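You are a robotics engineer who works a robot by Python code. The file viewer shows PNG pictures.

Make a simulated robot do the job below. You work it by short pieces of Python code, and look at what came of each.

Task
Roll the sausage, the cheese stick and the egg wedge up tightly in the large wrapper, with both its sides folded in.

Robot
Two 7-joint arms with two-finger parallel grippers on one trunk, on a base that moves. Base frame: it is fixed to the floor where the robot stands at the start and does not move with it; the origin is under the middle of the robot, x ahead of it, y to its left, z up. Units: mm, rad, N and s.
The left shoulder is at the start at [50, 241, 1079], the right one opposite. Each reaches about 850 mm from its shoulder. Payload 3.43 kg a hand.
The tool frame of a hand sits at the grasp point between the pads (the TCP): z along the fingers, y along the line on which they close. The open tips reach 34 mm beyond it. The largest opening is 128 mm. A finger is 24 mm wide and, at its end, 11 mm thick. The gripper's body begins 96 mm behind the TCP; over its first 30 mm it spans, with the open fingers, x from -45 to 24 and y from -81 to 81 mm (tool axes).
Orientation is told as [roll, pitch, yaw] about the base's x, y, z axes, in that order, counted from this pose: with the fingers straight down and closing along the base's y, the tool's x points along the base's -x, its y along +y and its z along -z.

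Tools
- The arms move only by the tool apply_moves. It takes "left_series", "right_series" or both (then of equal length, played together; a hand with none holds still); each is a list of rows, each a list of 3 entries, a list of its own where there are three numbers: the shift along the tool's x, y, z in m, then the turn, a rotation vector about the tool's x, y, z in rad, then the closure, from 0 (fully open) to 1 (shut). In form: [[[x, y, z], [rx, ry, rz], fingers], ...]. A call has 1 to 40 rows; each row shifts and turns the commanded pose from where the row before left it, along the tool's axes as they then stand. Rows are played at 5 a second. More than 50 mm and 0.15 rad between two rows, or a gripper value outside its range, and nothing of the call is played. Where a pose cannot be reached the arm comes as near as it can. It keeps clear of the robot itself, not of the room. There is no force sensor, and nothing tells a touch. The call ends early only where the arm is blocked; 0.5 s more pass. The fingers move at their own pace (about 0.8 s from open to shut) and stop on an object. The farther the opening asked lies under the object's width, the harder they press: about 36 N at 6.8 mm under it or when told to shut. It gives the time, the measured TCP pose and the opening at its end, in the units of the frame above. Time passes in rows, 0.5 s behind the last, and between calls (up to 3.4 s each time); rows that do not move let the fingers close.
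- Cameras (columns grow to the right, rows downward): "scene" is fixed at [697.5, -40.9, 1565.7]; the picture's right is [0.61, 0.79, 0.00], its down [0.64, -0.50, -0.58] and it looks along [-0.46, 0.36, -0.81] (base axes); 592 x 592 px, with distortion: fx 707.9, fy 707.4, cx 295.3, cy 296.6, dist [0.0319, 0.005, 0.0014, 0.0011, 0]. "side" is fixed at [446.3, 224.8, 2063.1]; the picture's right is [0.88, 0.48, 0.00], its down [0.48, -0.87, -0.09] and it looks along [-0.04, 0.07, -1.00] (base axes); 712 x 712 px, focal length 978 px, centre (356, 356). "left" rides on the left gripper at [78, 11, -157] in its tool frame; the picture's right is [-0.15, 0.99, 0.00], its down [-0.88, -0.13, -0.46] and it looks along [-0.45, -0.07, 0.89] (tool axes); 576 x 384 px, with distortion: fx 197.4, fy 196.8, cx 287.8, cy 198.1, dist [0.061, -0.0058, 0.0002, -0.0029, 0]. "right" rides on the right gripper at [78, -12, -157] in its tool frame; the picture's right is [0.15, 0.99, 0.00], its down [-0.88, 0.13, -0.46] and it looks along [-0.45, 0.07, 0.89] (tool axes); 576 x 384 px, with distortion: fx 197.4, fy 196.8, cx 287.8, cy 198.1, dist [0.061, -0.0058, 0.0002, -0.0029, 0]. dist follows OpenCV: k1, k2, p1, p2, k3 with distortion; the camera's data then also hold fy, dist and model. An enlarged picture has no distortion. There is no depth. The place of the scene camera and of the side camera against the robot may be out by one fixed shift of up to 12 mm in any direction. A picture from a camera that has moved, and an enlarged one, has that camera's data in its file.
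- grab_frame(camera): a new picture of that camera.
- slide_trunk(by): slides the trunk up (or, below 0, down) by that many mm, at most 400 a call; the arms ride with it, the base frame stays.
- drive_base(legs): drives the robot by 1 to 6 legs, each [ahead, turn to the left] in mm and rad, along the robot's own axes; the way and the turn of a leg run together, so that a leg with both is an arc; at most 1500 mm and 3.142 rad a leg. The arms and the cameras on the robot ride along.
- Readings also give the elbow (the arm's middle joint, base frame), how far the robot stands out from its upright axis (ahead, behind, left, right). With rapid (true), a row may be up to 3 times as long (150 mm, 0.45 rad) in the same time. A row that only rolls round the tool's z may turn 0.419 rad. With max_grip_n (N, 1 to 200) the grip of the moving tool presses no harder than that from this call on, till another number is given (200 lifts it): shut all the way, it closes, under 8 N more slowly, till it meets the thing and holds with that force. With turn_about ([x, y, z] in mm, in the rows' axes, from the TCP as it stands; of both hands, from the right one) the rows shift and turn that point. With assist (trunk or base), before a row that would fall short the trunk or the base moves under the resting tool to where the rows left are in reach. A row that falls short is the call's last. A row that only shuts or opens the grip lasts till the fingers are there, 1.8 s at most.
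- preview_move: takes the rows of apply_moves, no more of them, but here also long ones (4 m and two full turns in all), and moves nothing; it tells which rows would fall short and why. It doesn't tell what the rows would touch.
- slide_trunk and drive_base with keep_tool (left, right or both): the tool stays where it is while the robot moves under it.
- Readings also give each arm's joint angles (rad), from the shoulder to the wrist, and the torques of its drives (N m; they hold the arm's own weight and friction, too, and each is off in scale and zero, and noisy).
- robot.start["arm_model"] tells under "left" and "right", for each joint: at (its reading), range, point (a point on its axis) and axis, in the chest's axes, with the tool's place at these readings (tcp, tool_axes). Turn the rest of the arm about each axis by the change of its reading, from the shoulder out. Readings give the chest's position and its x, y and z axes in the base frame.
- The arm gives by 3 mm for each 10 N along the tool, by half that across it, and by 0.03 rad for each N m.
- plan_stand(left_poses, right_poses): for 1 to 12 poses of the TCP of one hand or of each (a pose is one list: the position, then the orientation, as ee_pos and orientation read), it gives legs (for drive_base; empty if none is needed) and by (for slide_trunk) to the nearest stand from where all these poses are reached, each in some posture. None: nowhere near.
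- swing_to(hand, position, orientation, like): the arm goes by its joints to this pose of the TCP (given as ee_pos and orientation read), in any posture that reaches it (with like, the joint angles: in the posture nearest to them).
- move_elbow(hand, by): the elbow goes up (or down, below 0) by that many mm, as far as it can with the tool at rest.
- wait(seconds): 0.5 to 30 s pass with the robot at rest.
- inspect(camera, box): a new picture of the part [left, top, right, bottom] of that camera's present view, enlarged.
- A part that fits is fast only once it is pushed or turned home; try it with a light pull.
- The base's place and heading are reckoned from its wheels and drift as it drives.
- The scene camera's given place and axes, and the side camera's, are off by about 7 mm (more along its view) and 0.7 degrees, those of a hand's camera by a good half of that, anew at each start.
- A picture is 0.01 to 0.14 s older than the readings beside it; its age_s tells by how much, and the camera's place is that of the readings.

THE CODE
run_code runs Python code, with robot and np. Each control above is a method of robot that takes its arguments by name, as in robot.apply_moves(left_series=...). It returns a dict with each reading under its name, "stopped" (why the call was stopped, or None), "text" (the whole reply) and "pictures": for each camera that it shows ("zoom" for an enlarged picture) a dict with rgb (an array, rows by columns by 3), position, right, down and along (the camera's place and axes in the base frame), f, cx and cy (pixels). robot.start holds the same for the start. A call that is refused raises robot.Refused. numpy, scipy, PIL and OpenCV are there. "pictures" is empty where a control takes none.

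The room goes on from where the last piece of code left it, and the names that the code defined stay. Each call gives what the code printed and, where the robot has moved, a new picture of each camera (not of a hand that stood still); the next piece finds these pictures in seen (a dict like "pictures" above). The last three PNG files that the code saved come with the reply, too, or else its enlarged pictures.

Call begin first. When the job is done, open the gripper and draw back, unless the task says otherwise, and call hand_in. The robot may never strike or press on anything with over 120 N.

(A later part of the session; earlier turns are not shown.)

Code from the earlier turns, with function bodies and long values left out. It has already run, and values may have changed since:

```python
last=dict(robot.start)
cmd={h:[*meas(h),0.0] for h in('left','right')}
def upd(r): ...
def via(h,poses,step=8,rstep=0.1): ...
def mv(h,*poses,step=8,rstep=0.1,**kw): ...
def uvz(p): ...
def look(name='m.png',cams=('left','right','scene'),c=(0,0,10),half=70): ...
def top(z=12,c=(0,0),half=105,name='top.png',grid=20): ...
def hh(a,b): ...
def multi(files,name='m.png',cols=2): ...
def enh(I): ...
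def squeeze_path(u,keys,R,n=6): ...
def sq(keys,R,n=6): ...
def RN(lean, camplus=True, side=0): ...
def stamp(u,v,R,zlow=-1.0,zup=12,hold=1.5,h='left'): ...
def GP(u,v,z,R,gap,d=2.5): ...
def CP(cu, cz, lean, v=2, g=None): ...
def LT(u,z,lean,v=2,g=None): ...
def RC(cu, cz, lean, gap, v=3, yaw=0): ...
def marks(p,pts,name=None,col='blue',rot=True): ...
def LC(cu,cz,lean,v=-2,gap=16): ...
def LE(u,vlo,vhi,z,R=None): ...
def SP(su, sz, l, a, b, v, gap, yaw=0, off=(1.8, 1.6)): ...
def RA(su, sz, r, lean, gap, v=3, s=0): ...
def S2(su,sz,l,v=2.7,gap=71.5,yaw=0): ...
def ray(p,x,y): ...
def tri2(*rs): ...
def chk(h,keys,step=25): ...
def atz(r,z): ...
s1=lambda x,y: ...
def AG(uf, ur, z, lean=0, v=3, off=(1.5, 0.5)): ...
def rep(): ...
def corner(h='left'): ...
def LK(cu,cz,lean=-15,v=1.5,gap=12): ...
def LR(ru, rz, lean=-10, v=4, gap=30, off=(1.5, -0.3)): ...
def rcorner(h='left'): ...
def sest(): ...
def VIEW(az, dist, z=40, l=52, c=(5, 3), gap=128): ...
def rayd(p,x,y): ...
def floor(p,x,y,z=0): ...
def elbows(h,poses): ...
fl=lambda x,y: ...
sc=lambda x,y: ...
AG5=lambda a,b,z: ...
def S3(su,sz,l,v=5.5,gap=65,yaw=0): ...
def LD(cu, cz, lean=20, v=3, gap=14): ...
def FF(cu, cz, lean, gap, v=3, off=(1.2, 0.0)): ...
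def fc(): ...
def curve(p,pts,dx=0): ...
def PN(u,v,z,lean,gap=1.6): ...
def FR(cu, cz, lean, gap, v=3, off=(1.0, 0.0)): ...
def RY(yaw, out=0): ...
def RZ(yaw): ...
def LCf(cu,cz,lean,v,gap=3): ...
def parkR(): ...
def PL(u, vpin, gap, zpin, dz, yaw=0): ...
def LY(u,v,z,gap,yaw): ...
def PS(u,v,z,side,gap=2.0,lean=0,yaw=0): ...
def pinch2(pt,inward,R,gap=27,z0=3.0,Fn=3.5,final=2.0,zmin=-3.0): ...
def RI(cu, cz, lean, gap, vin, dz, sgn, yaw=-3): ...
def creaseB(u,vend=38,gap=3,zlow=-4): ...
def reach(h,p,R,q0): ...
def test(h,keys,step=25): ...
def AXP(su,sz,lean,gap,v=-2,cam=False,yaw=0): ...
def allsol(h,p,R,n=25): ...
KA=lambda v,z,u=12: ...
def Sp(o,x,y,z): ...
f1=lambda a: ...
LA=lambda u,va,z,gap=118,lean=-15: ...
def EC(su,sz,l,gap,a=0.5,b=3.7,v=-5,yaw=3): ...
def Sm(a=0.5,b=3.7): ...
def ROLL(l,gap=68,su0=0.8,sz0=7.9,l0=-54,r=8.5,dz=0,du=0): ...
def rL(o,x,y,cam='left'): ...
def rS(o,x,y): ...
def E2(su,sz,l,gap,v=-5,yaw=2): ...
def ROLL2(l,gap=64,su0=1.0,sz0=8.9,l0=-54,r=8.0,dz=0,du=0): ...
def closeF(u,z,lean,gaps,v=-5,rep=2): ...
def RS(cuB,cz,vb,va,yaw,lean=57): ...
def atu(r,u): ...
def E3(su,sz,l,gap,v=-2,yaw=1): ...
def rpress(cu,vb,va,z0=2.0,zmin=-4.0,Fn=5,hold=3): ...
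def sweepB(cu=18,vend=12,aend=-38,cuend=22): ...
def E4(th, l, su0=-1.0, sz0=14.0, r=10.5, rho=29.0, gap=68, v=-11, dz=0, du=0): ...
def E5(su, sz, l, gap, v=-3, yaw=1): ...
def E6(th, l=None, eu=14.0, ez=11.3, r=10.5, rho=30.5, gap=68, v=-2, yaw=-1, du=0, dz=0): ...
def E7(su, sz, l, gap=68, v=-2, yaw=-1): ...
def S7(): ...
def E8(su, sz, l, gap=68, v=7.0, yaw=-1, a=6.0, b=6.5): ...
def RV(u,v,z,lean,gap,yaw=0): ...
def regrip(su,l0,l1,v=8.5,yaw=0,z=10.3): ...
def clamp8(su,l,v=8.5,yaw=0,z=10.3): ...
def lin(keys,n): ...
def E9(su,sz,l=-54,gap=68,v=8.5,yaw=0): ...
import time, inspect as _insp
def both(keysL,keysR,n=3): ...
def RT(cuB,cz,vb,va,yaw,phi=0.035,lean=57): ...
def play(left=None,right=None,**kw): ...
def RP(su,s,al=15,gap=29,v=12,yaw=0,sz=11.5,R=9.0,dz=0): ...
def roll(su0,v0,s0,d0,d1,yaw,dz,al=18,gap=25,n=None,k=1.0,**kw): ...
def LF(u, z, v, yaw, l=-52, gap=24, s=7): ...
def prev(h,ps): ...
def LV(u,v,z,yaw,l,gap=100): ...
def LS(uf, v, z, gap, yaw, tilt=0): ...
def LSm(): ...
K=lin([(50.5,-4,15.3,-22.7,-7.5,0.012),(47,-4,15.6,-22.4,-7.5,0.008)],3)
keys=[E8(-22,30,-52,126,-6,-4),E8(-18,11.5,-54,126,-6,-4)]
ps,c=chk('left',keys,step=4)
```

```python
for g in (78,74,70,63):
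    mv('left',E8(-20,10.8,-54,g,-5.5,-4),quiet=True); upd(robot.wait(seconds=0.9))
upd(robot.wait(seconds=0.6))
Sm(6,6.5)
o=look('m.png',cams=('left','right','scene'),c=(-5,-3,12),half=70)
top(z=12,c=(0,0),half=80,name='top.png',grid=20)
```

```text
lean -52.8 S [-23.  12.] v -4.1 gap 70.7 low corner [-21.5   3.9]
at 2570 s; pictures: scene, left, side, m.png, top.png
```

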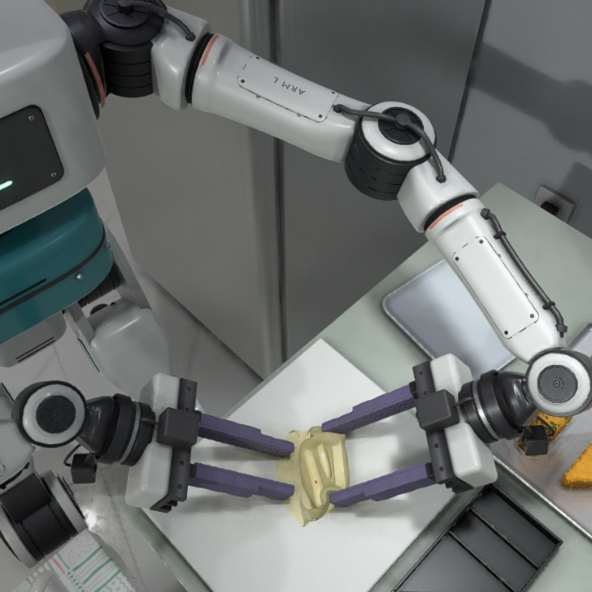

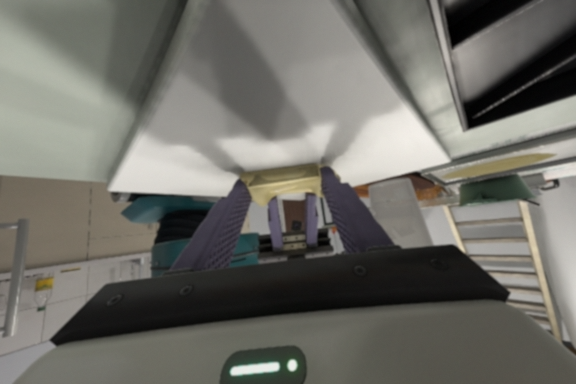

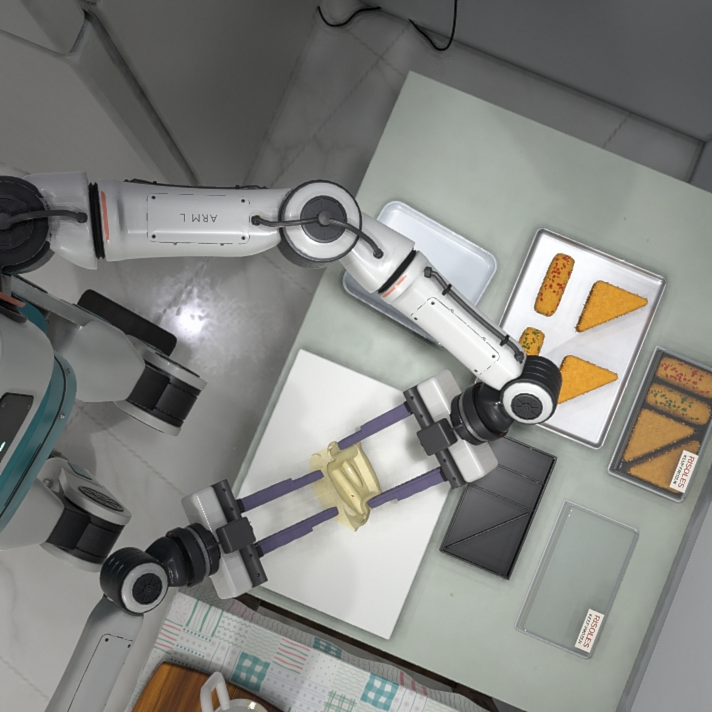

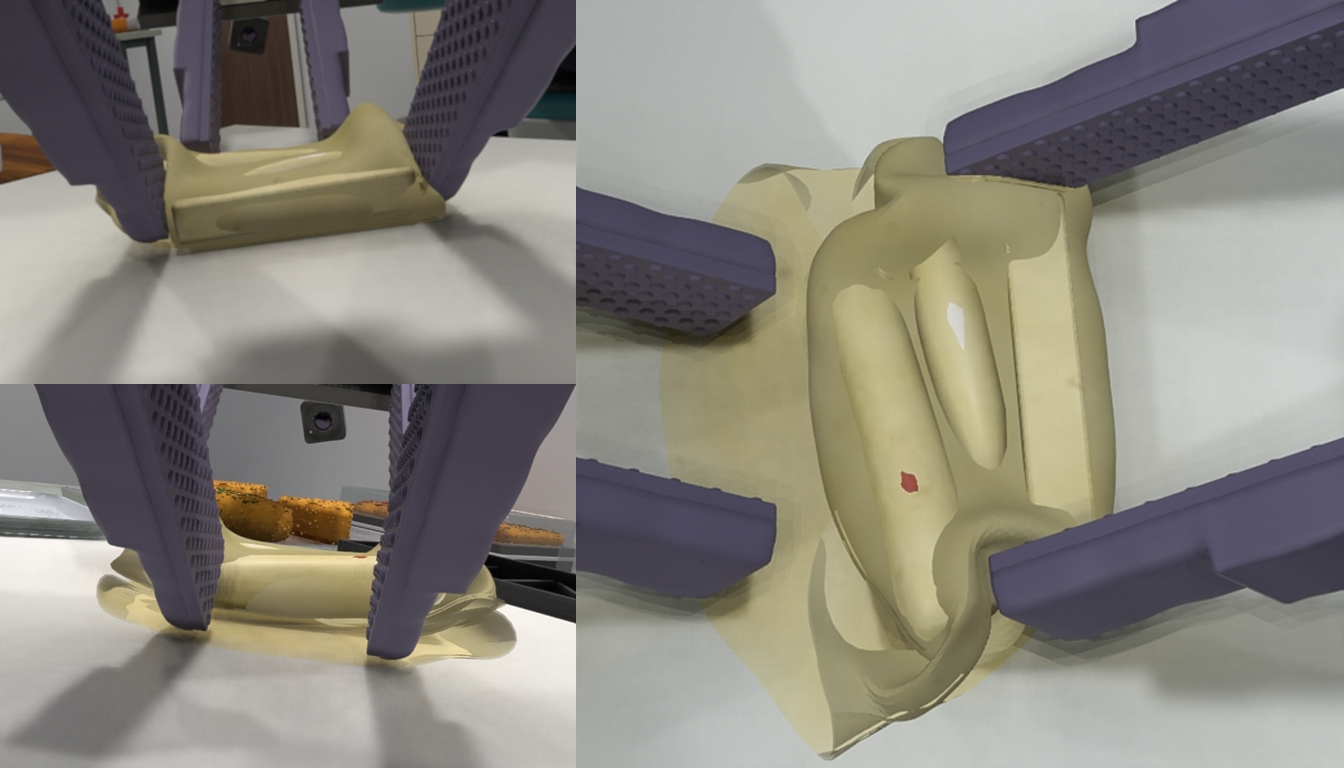

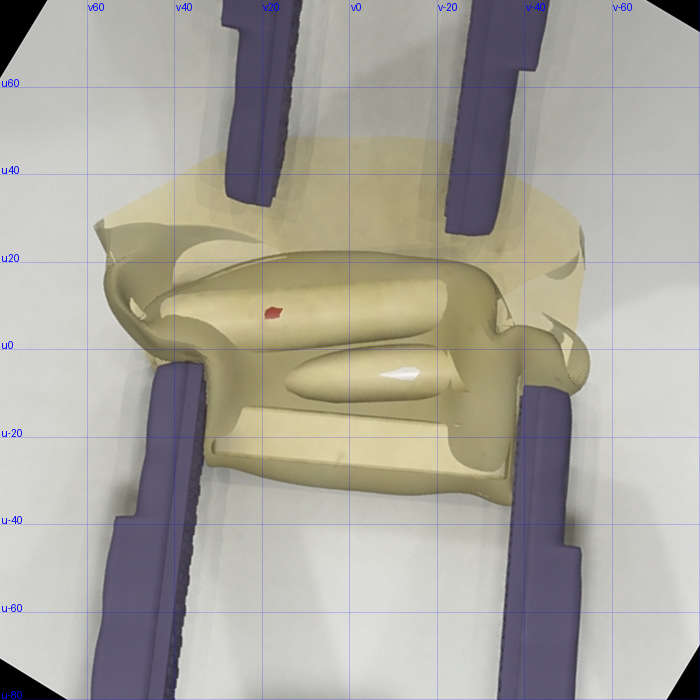

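```python
K=lin([(47,-4,15.6,-22.4,-7.5,0.008),(47,6,15.6,-22.4,-7.5,0.0)],3)+lin([(47,6,15.6,-22.4,-7.5,0.0),(112,20,20,-40,-7.5,0.0)],8)
Rp=[RT(*k) for k in K]; print(chk('right',[Rp[-1]],step=15)[1])
play(right=Rp,quiet=True)
def EC(u,z,l,v=-5.5,yaw=-4,gap=63): return E8(u,z,l,gap,v,yaw,a=2.5,b=8.3)
def ECm():
    Sm(2.5,8.3)
def arc(th,ph,R=28.5,S0=8.0,k=1.0):
    t,f=np.radians(th),np.radians(ph); x=k*(2*t+7*f)
    u=S0+x-R*np.cos(t); z=10-1.5*np.cos(t)**2+R*np.sin(t)
    return (u+1.5,z-1.3,-54+ph,-5.5-0.06*(u+21))
print(np.round(uvz(EC(*arc(0,0))[0])-uvz(cmd['left'][0]),1))
ps=[EC(*arc(th,th*62/150)) for th in np.linspace(0,40,9)[1:]]
allp=[EC(*arc(th,min(62,th*62/150))) for th in np.linspace(0,180,19)[1:]]
print(chk('left',allp,step=25)[1],prev('left',allp),np.round(np.array(elbows('left',allp))[::4]).astype(int).tolist())
play(left=ps,quiet=True); upd(robot.wait(seconds=0.5)); ECm()
o=look('m.png',cams=('left','right','scene'),c=(5,-3,15),half=70)
top(z=15,c=(5,0),half=80,name='top.png',grid=20)
```

```text
(70, 46, 43, 17)
[-0.8  0.1 -0.1]
(164, 0, 115, 48) every row is in reach [[302, 415, 1035], [289, 440, 1071], [293, 437, 1099], [313, 406, 1119], [328, 378, 1120]]
lean -36.8 S [-10.6  28. ] v -3.9 gap 70.7 low corner [-12.1  23.8]
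at 2576 s; pictures: scene, right, left, side, m.png, top.png
```

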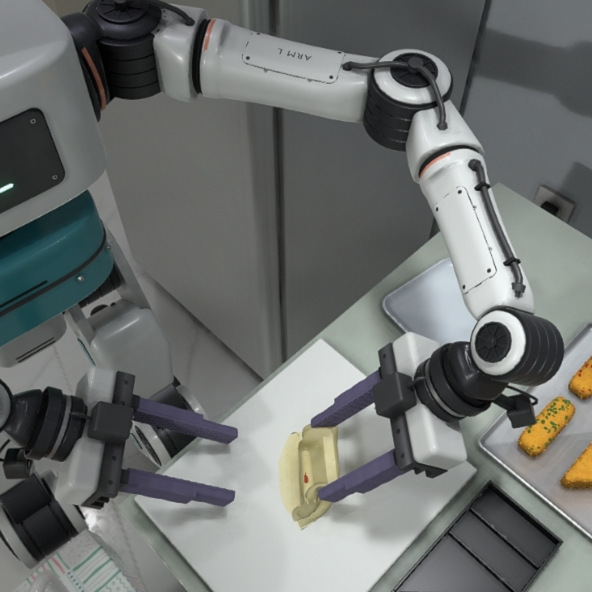

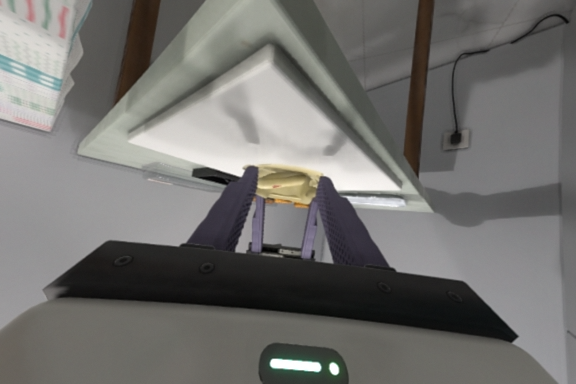

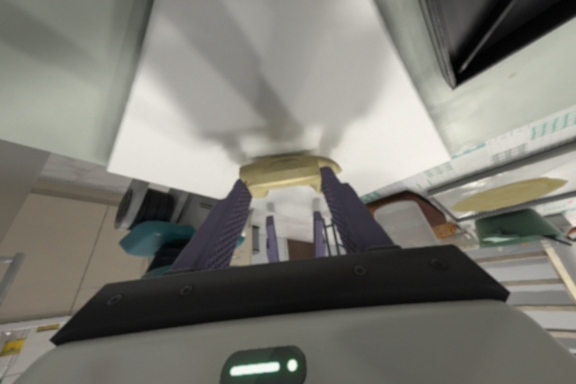

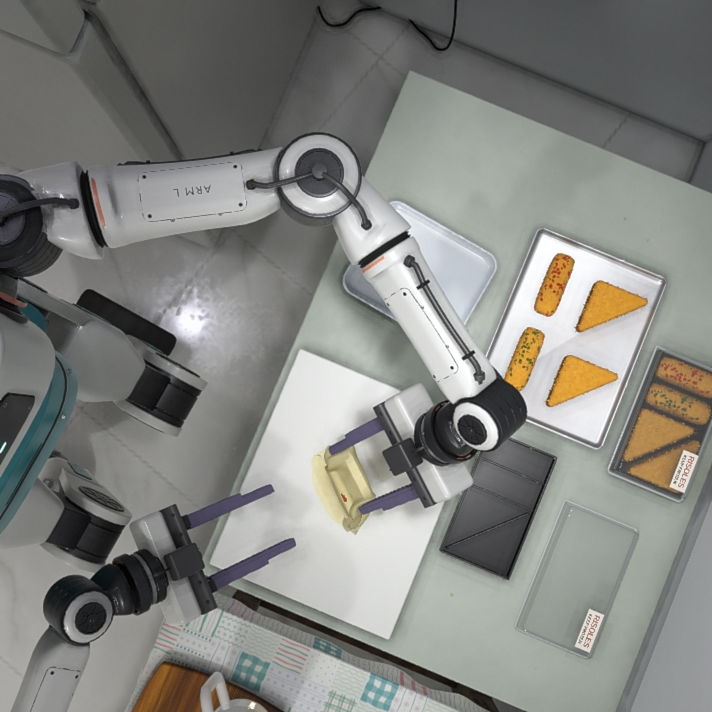

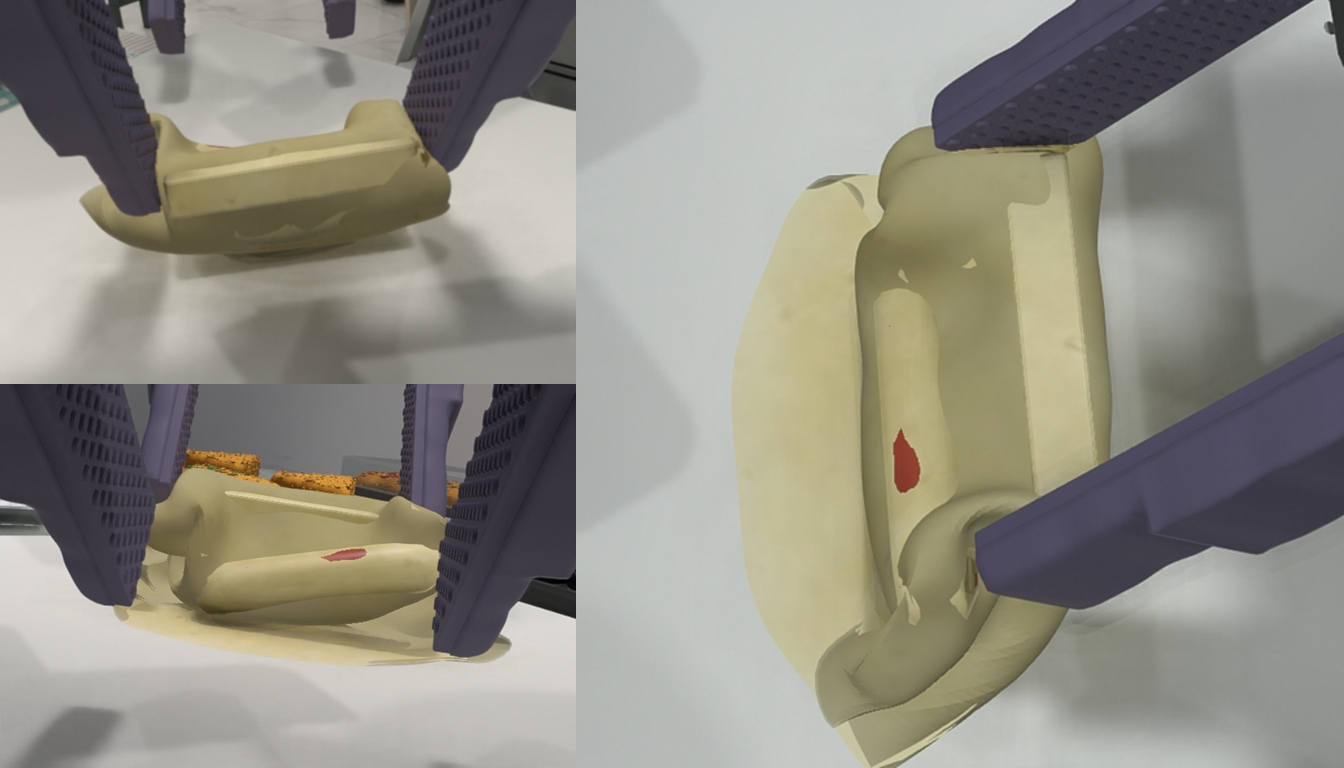

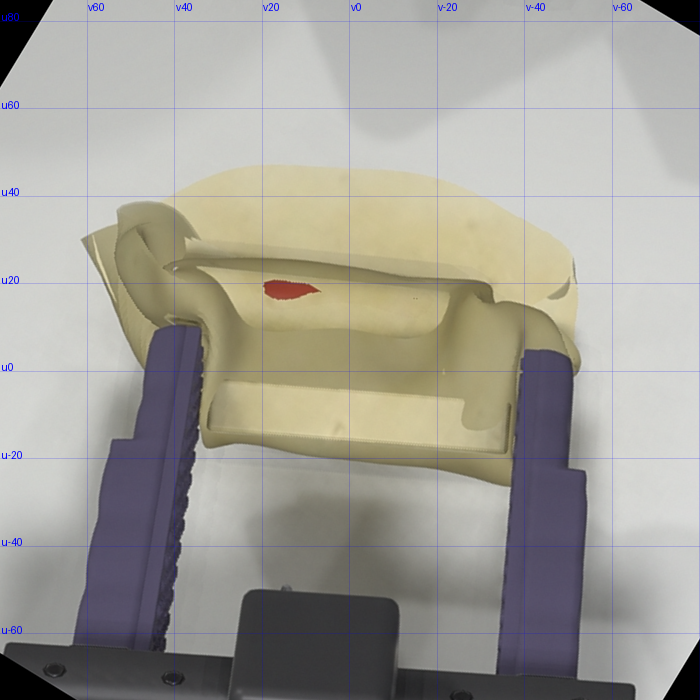

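```python
print('red',tri2(rL(o,343,555-384,'right'),rS(o,905,462)))
print('sausA',tri2(rL(o,205,580-384,'right'),rS(o,895,292)))
o2=look('m2.png',cams=('left','right','scene'),c=(15,35,15),half=35)
```

```text
red (array([ 24.3,  21.3, 120.9]), [26.6, 26.6])
sausA (array([ 23.6, -13.9, 107.5]), [27.9, 27.9])
at 2576 s; pictures: m2.png
```

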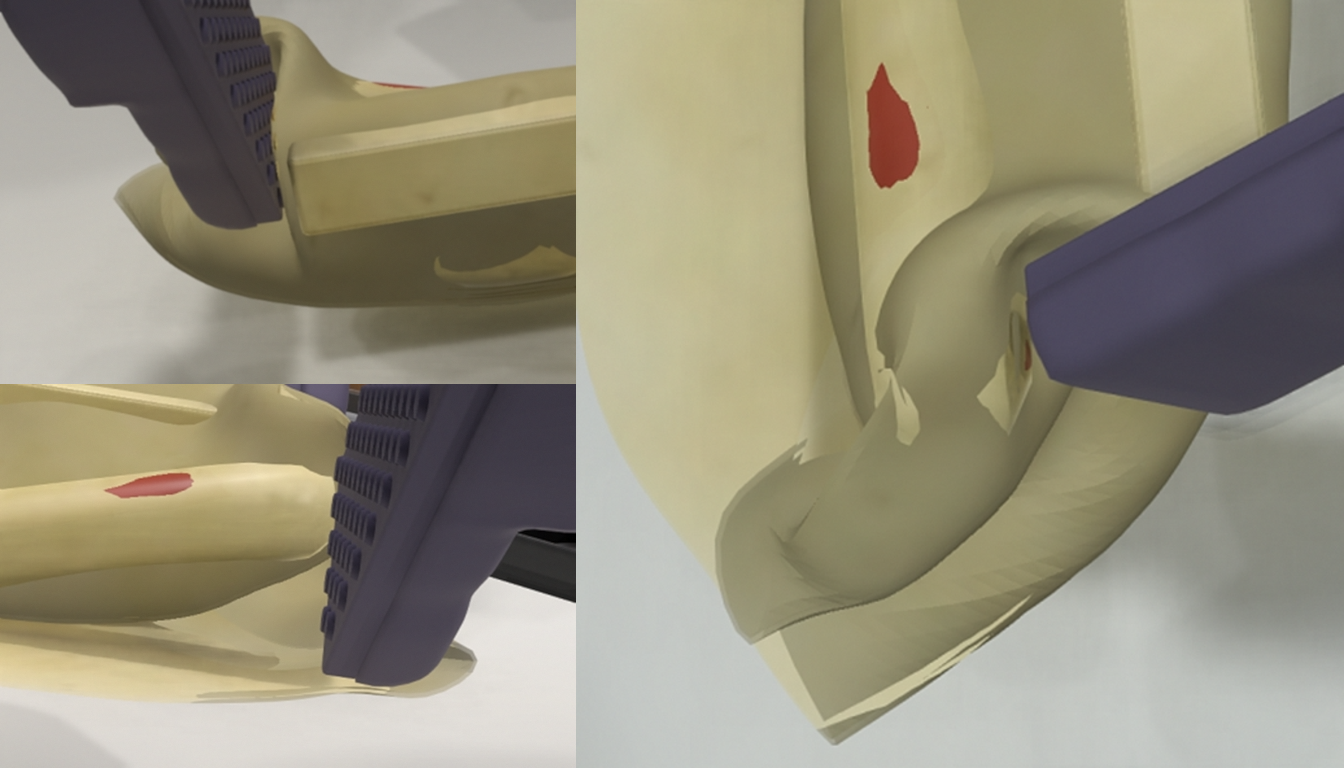

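```python
import time
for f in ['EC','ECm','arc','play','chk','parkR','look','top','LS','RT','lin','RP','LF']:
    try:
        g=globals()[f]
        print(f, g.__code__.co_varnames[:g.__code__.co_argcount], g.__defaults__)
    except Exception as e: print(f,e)
print(ECm())
o=look('cur',('scene','side','left','right'),(15,0,10),80) if False else None
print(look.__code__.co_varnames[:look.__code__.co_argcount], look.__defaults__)
```

```text
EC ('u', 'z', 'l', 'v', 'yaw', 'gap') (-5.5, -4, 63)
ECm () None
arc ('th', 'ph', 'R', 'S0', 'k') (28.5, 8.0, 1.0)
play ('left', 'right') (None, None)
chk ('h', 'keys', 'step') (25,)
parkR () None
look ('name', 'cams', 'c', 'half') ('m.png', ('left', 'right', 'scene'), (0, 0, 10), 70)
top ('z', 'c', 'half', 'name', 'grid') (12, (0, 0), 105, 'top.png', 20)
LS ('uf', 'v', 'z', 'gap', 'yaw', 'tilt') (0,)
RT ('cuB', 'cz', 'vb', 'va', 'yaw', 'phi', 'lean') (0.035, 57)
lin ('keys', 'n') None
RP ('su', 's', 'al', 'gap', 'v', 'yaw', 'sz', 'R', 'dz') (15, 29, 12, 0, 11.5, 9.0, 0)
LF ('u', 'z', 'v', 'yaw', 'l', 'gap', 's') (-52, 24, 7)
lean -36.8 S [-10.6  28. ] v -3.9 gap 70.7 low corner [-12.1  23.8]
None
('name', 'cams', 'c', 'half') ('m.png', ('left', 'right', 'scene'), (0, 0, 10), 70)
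at 2576 s; pictures: none, as the robot has not moved
```

```python
o=look('m.png',('left','right','scene'),(12,0,12),70)
top(12,(12,0),80,'top.png',20)
print(last.keys() if hasattr(last,'keys') else last)
```

```text
n', '5.39 times; it has an f, cx and cy of its own', '3.81 times; it has an f, cx and cy of its own', '3.35 times; it has an f, cx and cy of its own', '4.68 times; it has an f, cx and cy of its own', '4.78 times; it has an f, cx and cy of its own', '3.41 times; it has an f, cx and cy of its own', '4.79 times; it has an f, cx and cy of its own', '4.80 times; it has an f, cx and cy of its own', '4.15 times; it has an f, cx and cy of its own', '3.84 times; it has an f, cx and cy of its own', '3.98 times; it has an f, cx and cy of its own', '3.24 times; it has an f, cx and cy of its own', '3.27 times; it has an f, cx and cy of its own', '4.47 times; it has an f, cx and cy of its own', '4.98 times; it has an f, cx and cy of its own', '3.68 times; it has an f, cx and cy of its own', '4.90 times; it has an f, cx and cy of its own', '3.71 times; it has an f, cx and cy of its own', '4.52 times; it has an f, cx and cy of its own', '4.82 times; it has an f, cx and cy of its own', '3.60 times; it has an f, cx and cy of its own', '3.67 times; it has an f, cx and cy of its own', '3.63 times; it has an f, cx and cy of its own', '3.73 times; it has an f, cx and cy of its own', '4.77 times; it has an f, cx and cy of its own', '4.99 times; it has an f, cx and cy of its own', '3.92 times; it has an f, cx and cy of its own', '3.96 times; it has an f, cx and cy of its own', '3.66 times; it has an f, cx and cy of its own', '3.53 times; it has an f, cx and cy of its own', '3.93 times; it has an f, cx and cy of its own', '3.56 times; it has an f, cx and cy of its own', '3.70 times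; it has an f, cx and cy of its own', '5.00 times; it has an f, cx and cy of its own', '3.47 times; it has an f, cx and cy of its own', '5.09 times; it has an f, cx and cy of its own', '3.09 times; it has an f, cx and cy of its own', '3.50 times; it has an f, cx and cy of its own', '4.46 times; it has an f, cx and cy of its own', '3.32 times; it has an f, cx and cy of its own', '3.77 times; it has an f, cx and cy of its own', '3.29 times; it has an f, cx and cy of its own', '3.87 times; it has an f, cx and cy of its own', '3.44 times; it has an f, cx and cy of its own', '3.88 times; it has an f, cx and cy of its own', '3.34 times; it has an f, cx and cy of its own', '4.06 times; it has an f, cx and cy of its own', '4.45 times; it has an f, cx and cy of its own', '4.71 times; it has an f, cx and cy of its own', '4.37 times; it has an f, cx and cy of its own', '12.10 times; it has an f, cx and cy of its own', '6.05 times; it has an f, cx and cy of its own', '5.54 times; it has an f, cx and cy of its own', '2.97 times; it has an f, cx and cy of its own', '5.90 times; it has an f, cx and cy of its own', '4.87 times; it has an f, cx and cy of its own', '5.07 times; it has an f, cx and cy of its own', '4.36 times; it has an f, cx and cy of its own', '5.11 times; it has an f, cx and cy of its own', '4.09 times; it has an f, cx and cy of its own', '4.13 times; it has an f, cx and cy of its own', '4.22 times; it has an f, cx and cy of its own', '3.21 times; it has an f, cx and cy of its own', '4.19 times; it has an f, cx and cy of its own', '3.38 times; it has an f, cx and cy of its own', '5.06 times; it has an f, cx and cy of its own', '3.18 times; it has an f, cx and cy of its own', '4.08 times; it has an f, cx and cy of its own', '4.76 times; it has an f, cx and cy of its own',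 '3.78 times; it has an f, cx and cy of its own', '4.64 times; it has an f, cx and cy of its own', '3.89 times; it has an f, cx and cy of its own', '5.13 times; it has an f, cx and cy of its own', '4.18 times; it has an f, cx and cy of its own', '5.34 times; it has an f, cx and cy of its own', '4.28 times; it has an f, cx and cy of its own', '3.48 times; it has an f, cx and cy of its own', '4.23 times; it has an f, cx and cy of its own', '3.54 times; it has an f, cx and cy of its own', '4.02 times; it has an f, cx and cy of its own', '4.24 times; it has an f, cx and cy of its own', '4.48 times; it has an f, cx and cy of its own', '4.49 times; it has an f, cx and cy of its own', '5.48 times; it has an f, cx and cy of its own', '6.96 times; it has an f, cx and cy of its own', '9.75 times; it has an f, cx and cy of its own', '6.94 times; it has an f, cx and cy of its own', '9.41 times; it has an f, cx and cy of its own', '4.05 times; it has an f, cx and cy of its own', '4.86 times; it has an f, cx and cy of its own', '9.94 times; it has an f, cx and cy of its own', '4.75 times; it has an f, cx and cy of its own', '14.85 times; it has an f, cx and cy of its own', '7.83 times; it has an f, cx and cy of its own', '10.24 times; it has an f, cx and cy of its own', '4.93 times; it has an f, cx and cy of its own', '9.22 times; it has an f, cx and cy of its own', '5.31 times; it has an f, cx and cy of its own', '2.93 times; it has an f, cx and cy of its own', '9.43 times; it has an f, cx and cy of its own', '4.39 times; it has an f, cx and cy of its own', '3.51 times; it has an f, cx and cy of its own', '3.57 times; it has an f, cx and cy of its own', '4.72 times; it has an f, cx and cy of its own', '3.64 times; it has an f, cx and cy of its own', '4.27 times; it has an f, cx and cy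 of its own', '4.73 times; it has an f, cx and cy of its own', '3.74 times; it has an f, cx and cy of its own', '4.43 times; it has an f, cx and cy of its own', '3.80 times; it has an f, cx and cy of its own', '7.26 times; it has an f, cx and cy of its own', '7.50 times; it has an f, cx and cy of its own', '5.52 times; it has an f, cx and cy of its own', '5.49 times; it has an f, cx and cy of its own', '4.69 times; it has an f, cx and cy of its own', '5.35 times; it has an f, cx and cy of its own', '10.45 times; it has an f, cx and cy of its own', '5.12 times; it has an f, cx and cy of its own', '16.13 times; it has an f, cx and cy of its own', '9.20 times; it has an f, cx and cy of its own', '3.05 times; it has an f, cx and cy of its own', '4.60 times; it has an f, cx and cy of its own', '3.17 times; it has an f, cx and cy of its own', '9.42 times; it has an f, cx and cy of its own', '14.32 times; it has an f, cx and cy of its own', '3.14 times; it has an f, cx and cy of its own', '3.31 times; it has an f, cx and cy of its own', '3.13 times; it has an f, cx and cy of its own', '3.28 times; it has an f, cx and cy of its own', '9.66 times; it has an f, cx and cy of its own', '3.19 times; it has an f, cx and cy of its own', '3.40 times; it has an f, cx and cy of its own', '4.58 times; it has an f, cx and cy of its own', '3.46 times; it has an f, cx and cy of its own', '4.56 times; it has an f, cx and cy of its own', '4.34 times; it has an f, cx and cy of its own', '5.44 times; it has an f, cx and cy of its own', '3.39 times; it has an f, cx and cy of its own', '3.33 times; it has an f, cx and cy of its own', '3.30 times; it has an f, cx and cy of its own', '3.25 times; it has an f, cx and cy of its own', '3.22 times; it has an f, cx and cy of its own', '3.94 times; it has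 an f, cx and cy of its own', '3.61 times; it has an f, cx and cy of its own', '3.45 times; it has an f, cx and cy of its own', '4.03 times; it has an f, cx and cy of its own', '8.37 times; it has an f, cx and cy of its own', '8.15 times; it has an f, cx and cy of its own', '3.58 times; it has an f, cx and cy of its own', '7.84 times; it has an f, cx and cy of its own', '10.57 times; it has an f, cx and cy of its own', '7.71 times; it has an f, cx and cy of its own', '7.82 times; it has an f, cx and cy of its own', '10.05 times; it has an f, cx and cy of its own', '4.14 times; it has an f, cx and cy of its own', '4.32 times; it has an f, cx and cy of its own', '4.33 times; it has an f, cx and cy of its own', '4.00 times; it has an f, cx and cy of its own', '4.91 times; it has an f, cx and cy of its own', '7.40 times; it has an f, cx and cy of its own', '9.60 times; it has an f, cx and cy of its own', '9.28 times; it has an f, cx and cy of its own', '4.81 times; it has an f, cx and cy of its own'])
at 2576 s; pictures: m.png, top.png
```

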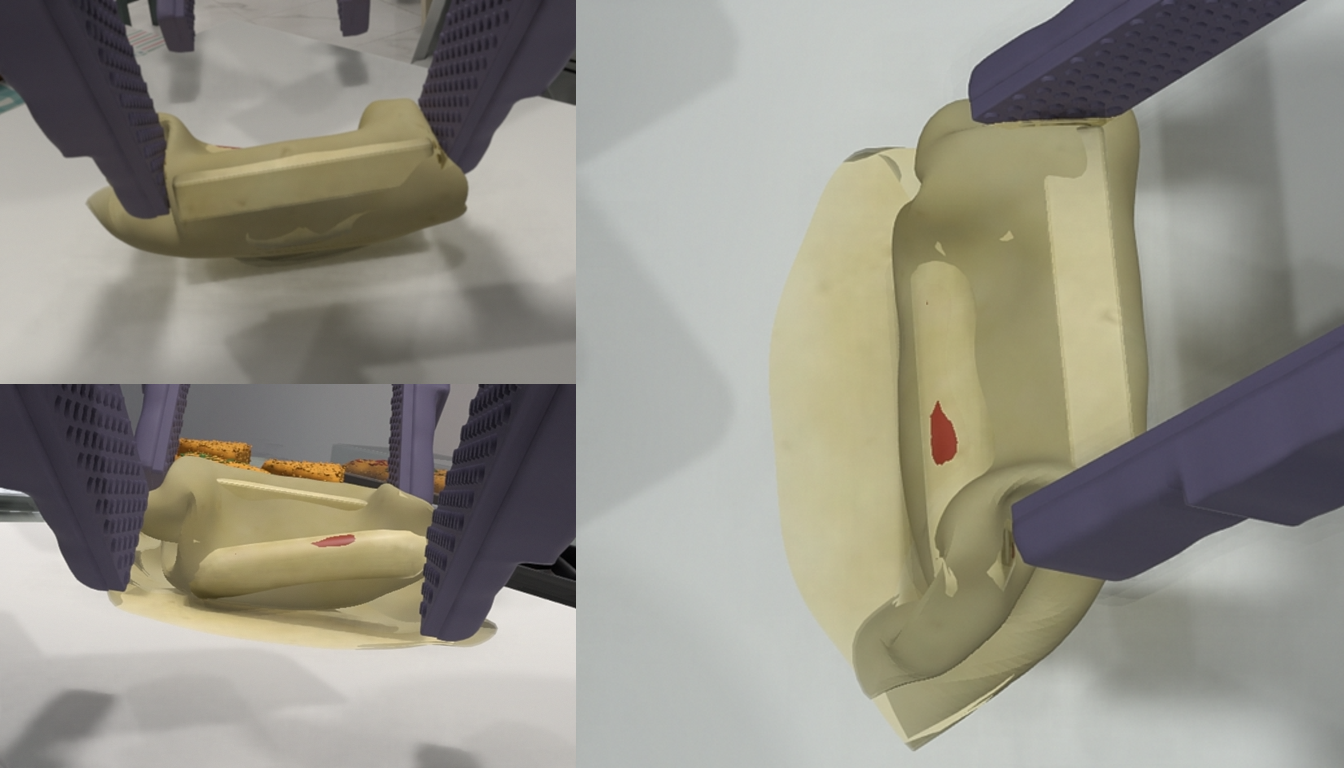

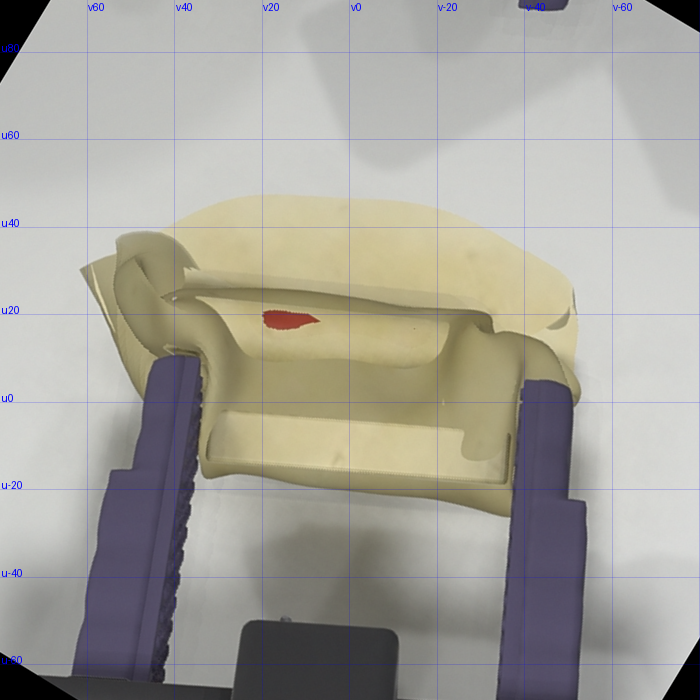

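```python
import inspect as _i
print(arc(40,16.5)); print(EC(*arc(40,16.5)))
print(cmd)
print(RT(112,20,20,-40,-7.5,0))
```

```text
(np.float64(-8.92014794124196), np.float64(26.13921074281617), -37.5, np.float64(-6.134791123525482))
(array([483.06723714, 194.39607212, 846.48256082]), array([[ 0.44363756,  0.82903757, -0.34041507],
       [ 0.65771973, -0.5591929 , -0.5046861 ],
       [-0.60876143,  0.        , -0.79335334]]), 0.5078125)
{'left': [array([483.05521426, 194.37817536, 846.48988097]), array([[ 0.44383553,  0.82903757, -0.34015692],
       [ 0.65801323, -0.5591929 , -0.50430337],
       [-0.60829977,  0.        , -0.79370737]]), 0.5078125], 'right': [array([400.16224368,  67.73131413, 839.88177401]), array([[-0.33155524, -0.79335334,  0.51055029],
       [-0.4320912 ,  0.60876143,  0.6653621 ],
       [-0.83867057,  0.        , -0.54463904]]), np.float64(0.53125)]}
(array([400.16224368,  67.73131413, 839.88177401]), array([[-0.33155524, -0.79335334,  0.51055029],
       [-0.4320912 ,  0.60876143,  0.6653621 ],
       [-0.83867057,  0.        , -0.54463904]]), 0.53125)
at 2576 s; pictures: none, as the robot has not moved
```

```python
path=[EC(*arc(th,min(62,th*62/150))) for th in range(40,181,10)]
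for u,z in((112,20),(130,25),(150,30),(170,35)):
    k=RT(u,z,20,-40,-7.5,0)
    ps,c=chk('right',[k])
    print(u,c,[round(hh(p,k)) for p in path])
```

```text
112 (98, 84, 43, 37) [84, 79, 73, 67, 61, 55, 49, 44, 31, 16, 0, 0, 0, 0, 0]
130 (109, 102, 40, 42) [102, 97, 91, 85, 79, 73, 67, 62, 50, 34, 17, 0, 0, 0, 1]
150 (109, 103, 39, 42) [122, 117, 111, 106, 99, 93, 88, 82, 70, 54, 37, 19, 18, 18, 21]
170 (110, 103, 35, 42) [143, 138, 132, 126, 120, 114, 108, 103, 90, 74, 56, 40, 38, 38, 40]
at 2576 s; pictures: none, as the robot has not moved
```

```python
ps,c=chk('right',[RT(160,24,20,-40,-7.5,0)]);print(c);assert c[0]>15 and c[2]>15
play(right=ps,quiet=True)
def arcs(t0,t1,R0_,R1_,n,S0=8.0):
    return [EC(*arc(t,min(62,t*62/150),R=r,S0=S0)) for t,r in zip(np.linspace(t0,t1,n+1)[1:],np.linspace(R0_,R1_,n+1)[1:])]
play(left=arcs(40,68,28.5,27,8),quiet=True,minhh=10)
ECm()
o=look('m.png',('left','right','scene'),(15,0,15),70)
top(12,(15,0),80,'top.png',20)
```

```text
(112, 108, 36, 39)
lean -25.2 S [ 2.7 35.6] v -4.6 gap 70.7 low corner [ 0.4 31.8]
at 2579 s; pictures: scene, right, left, side, m.png, top.png
```

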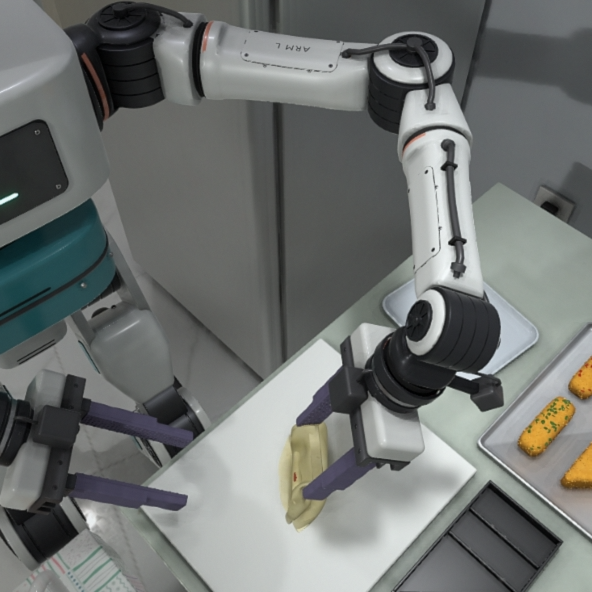

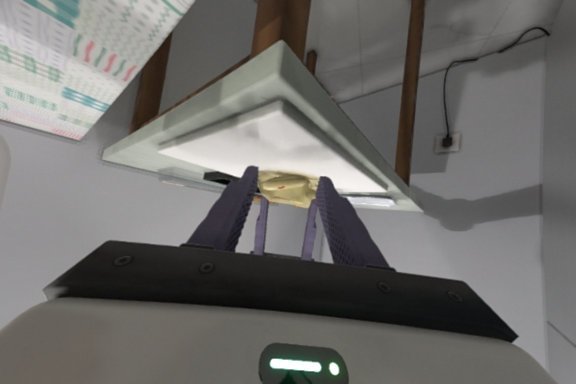

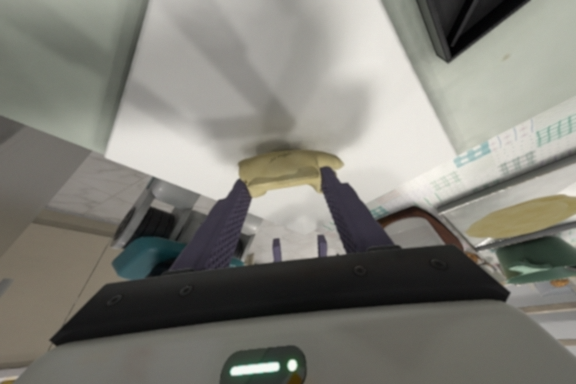

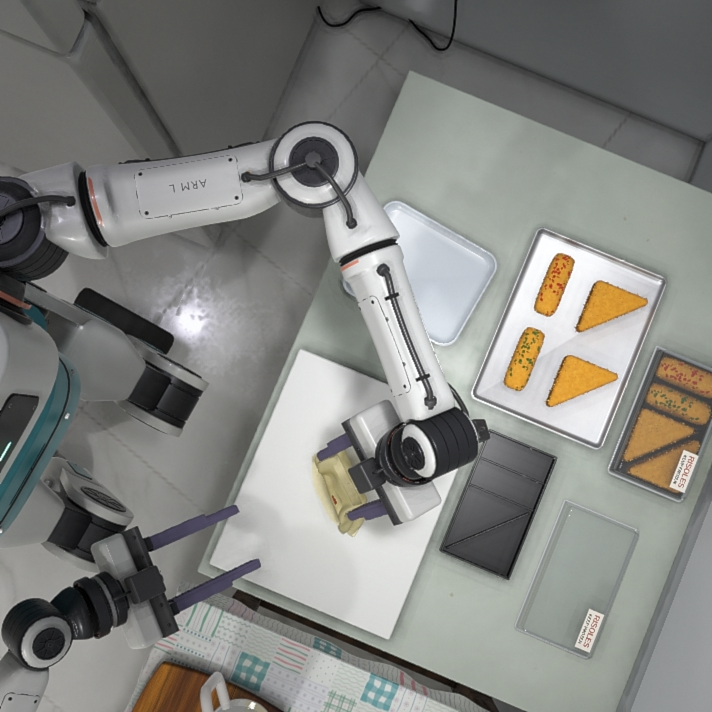

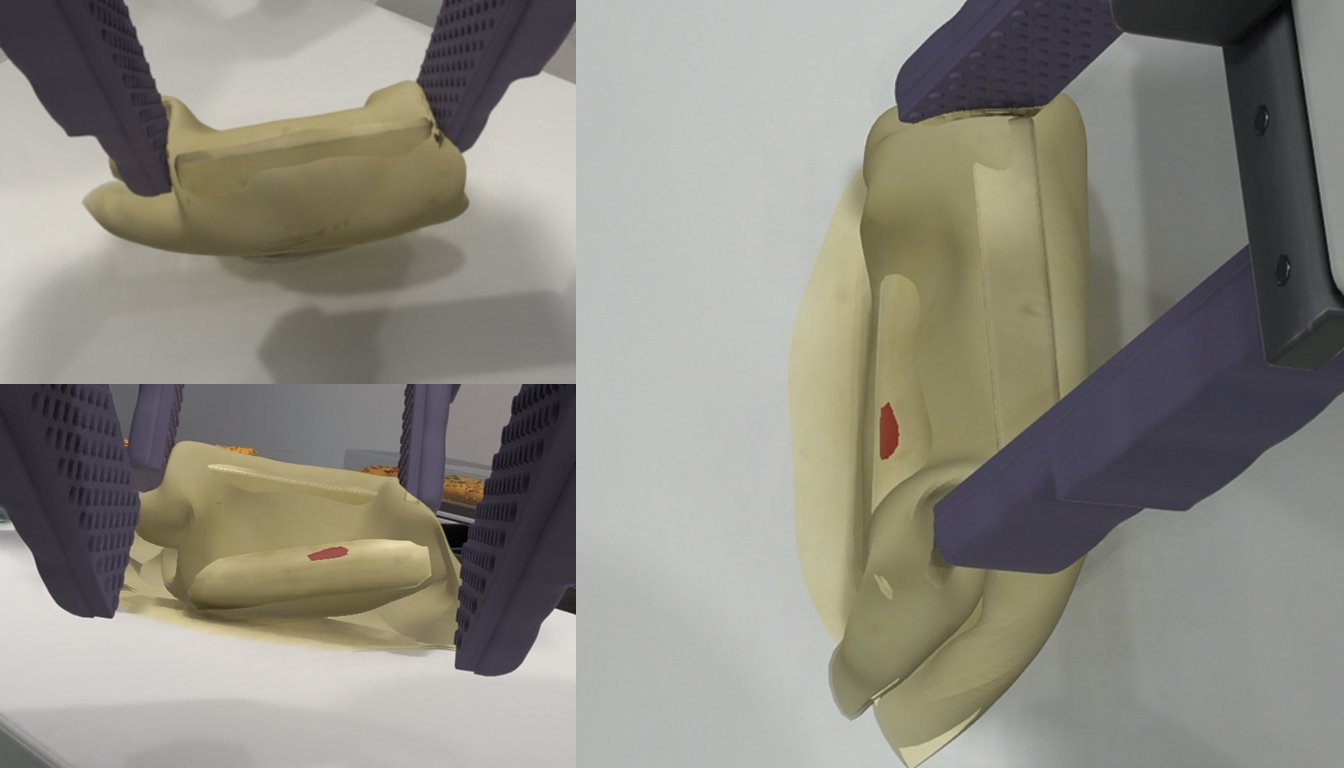

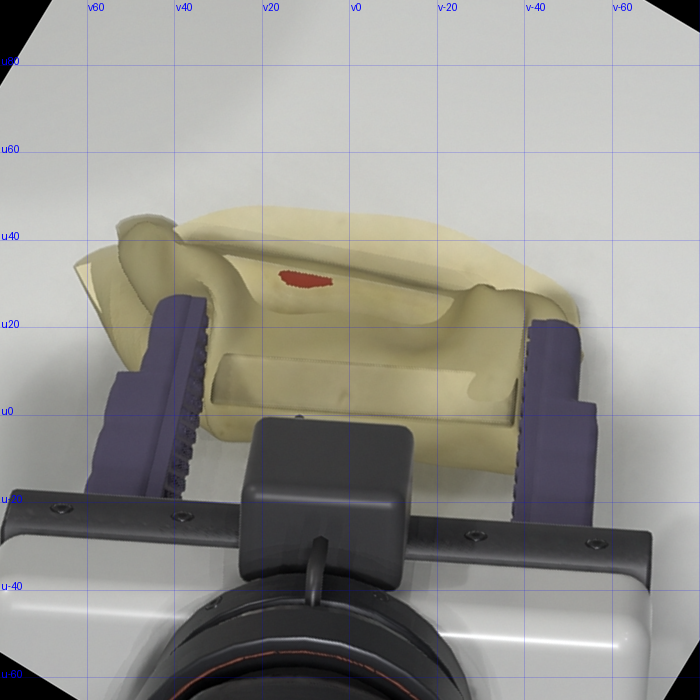

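```python
keys=[EC(*k) for k in [(5,36,-15,-7),(10,37,0,-7),(16,37,15,-7.5),(22,37,30,-8),(28,35,45,-8.5),(34,33,55,-9)]]
ps=via('left',keys,step=10,rstep=0.09)
print(len(ps))
print(prev('left',ps))
print(elbows('left',ps[::2]).round())
print([round(hh(tuple(cmd['right']),p)) for p in ps])
```

```text
17
left hand would fall short: row 17 (row 17: the arm would meet the other arm; short by 6.0 mm and 0.087 rad; the last pose is in reach with the trunk moved by -50.0 mm; with assist the robot looks for a place from which the rows are in reach)
[[ 288.  440. 1089.]
 [ 290.  436. 1101.]
 [ 298.  424. 1115.]
 [ 308.  405. 1129.]
 [ 321.  378. 1140.]
 [ 334.  343. 1147.]
 [ 345.  303. 1149.]
 [ 352.  260. 1144.]
 [ 354.  215. 1131.]]
[116, 115, 115, 113, 106, 92, 76, 58, 40, 27, 23, 21, 4, 0, 0, 0, 0]
at 2579 s; pictures: scene, side
```

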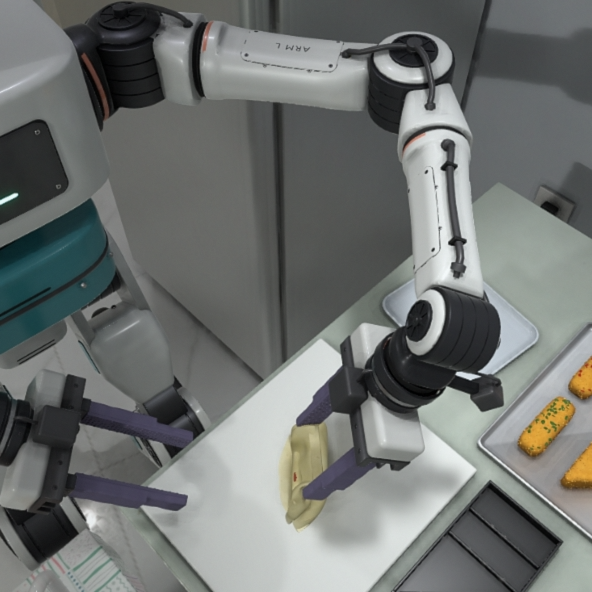

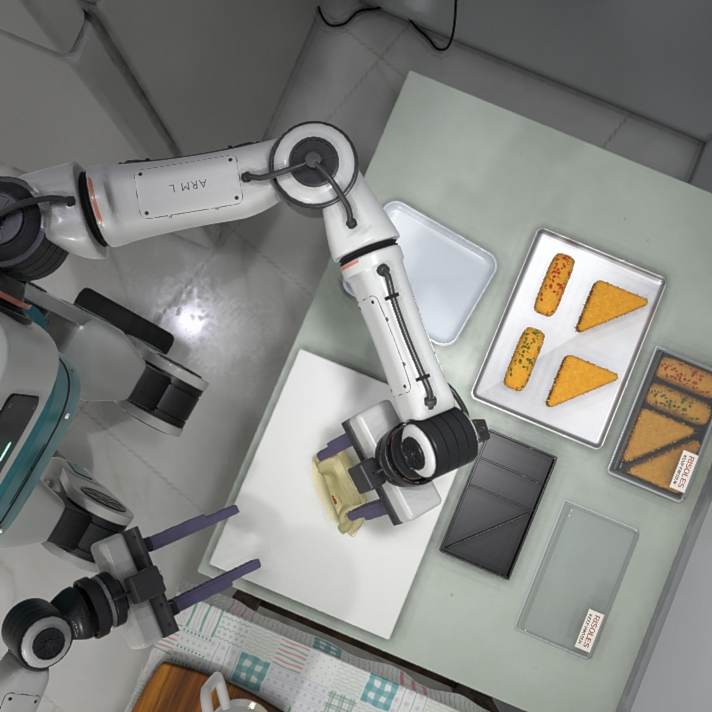

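```python
def ECk(u,z,l): return EC(u+1.0,z-1.6,l,-5.5-0.06*(u+21))
keys=[ECk(6,38,-10),ECk(11,41,8)]
ps=via('left',keys,step=4,rstep=0.06);print(len(ps))
play(left=ps,quiet=True,minhh=10)
ECm()
o=look('m.png',('left','right','scene'),(18,0,20),70)
```

```text
11
lean 8.7 S [11.1 40.6] v -4.2 gap 70.7 low corner [30.8 35.1]
at 2582 s; pictures: scene, left, side, m.png
```

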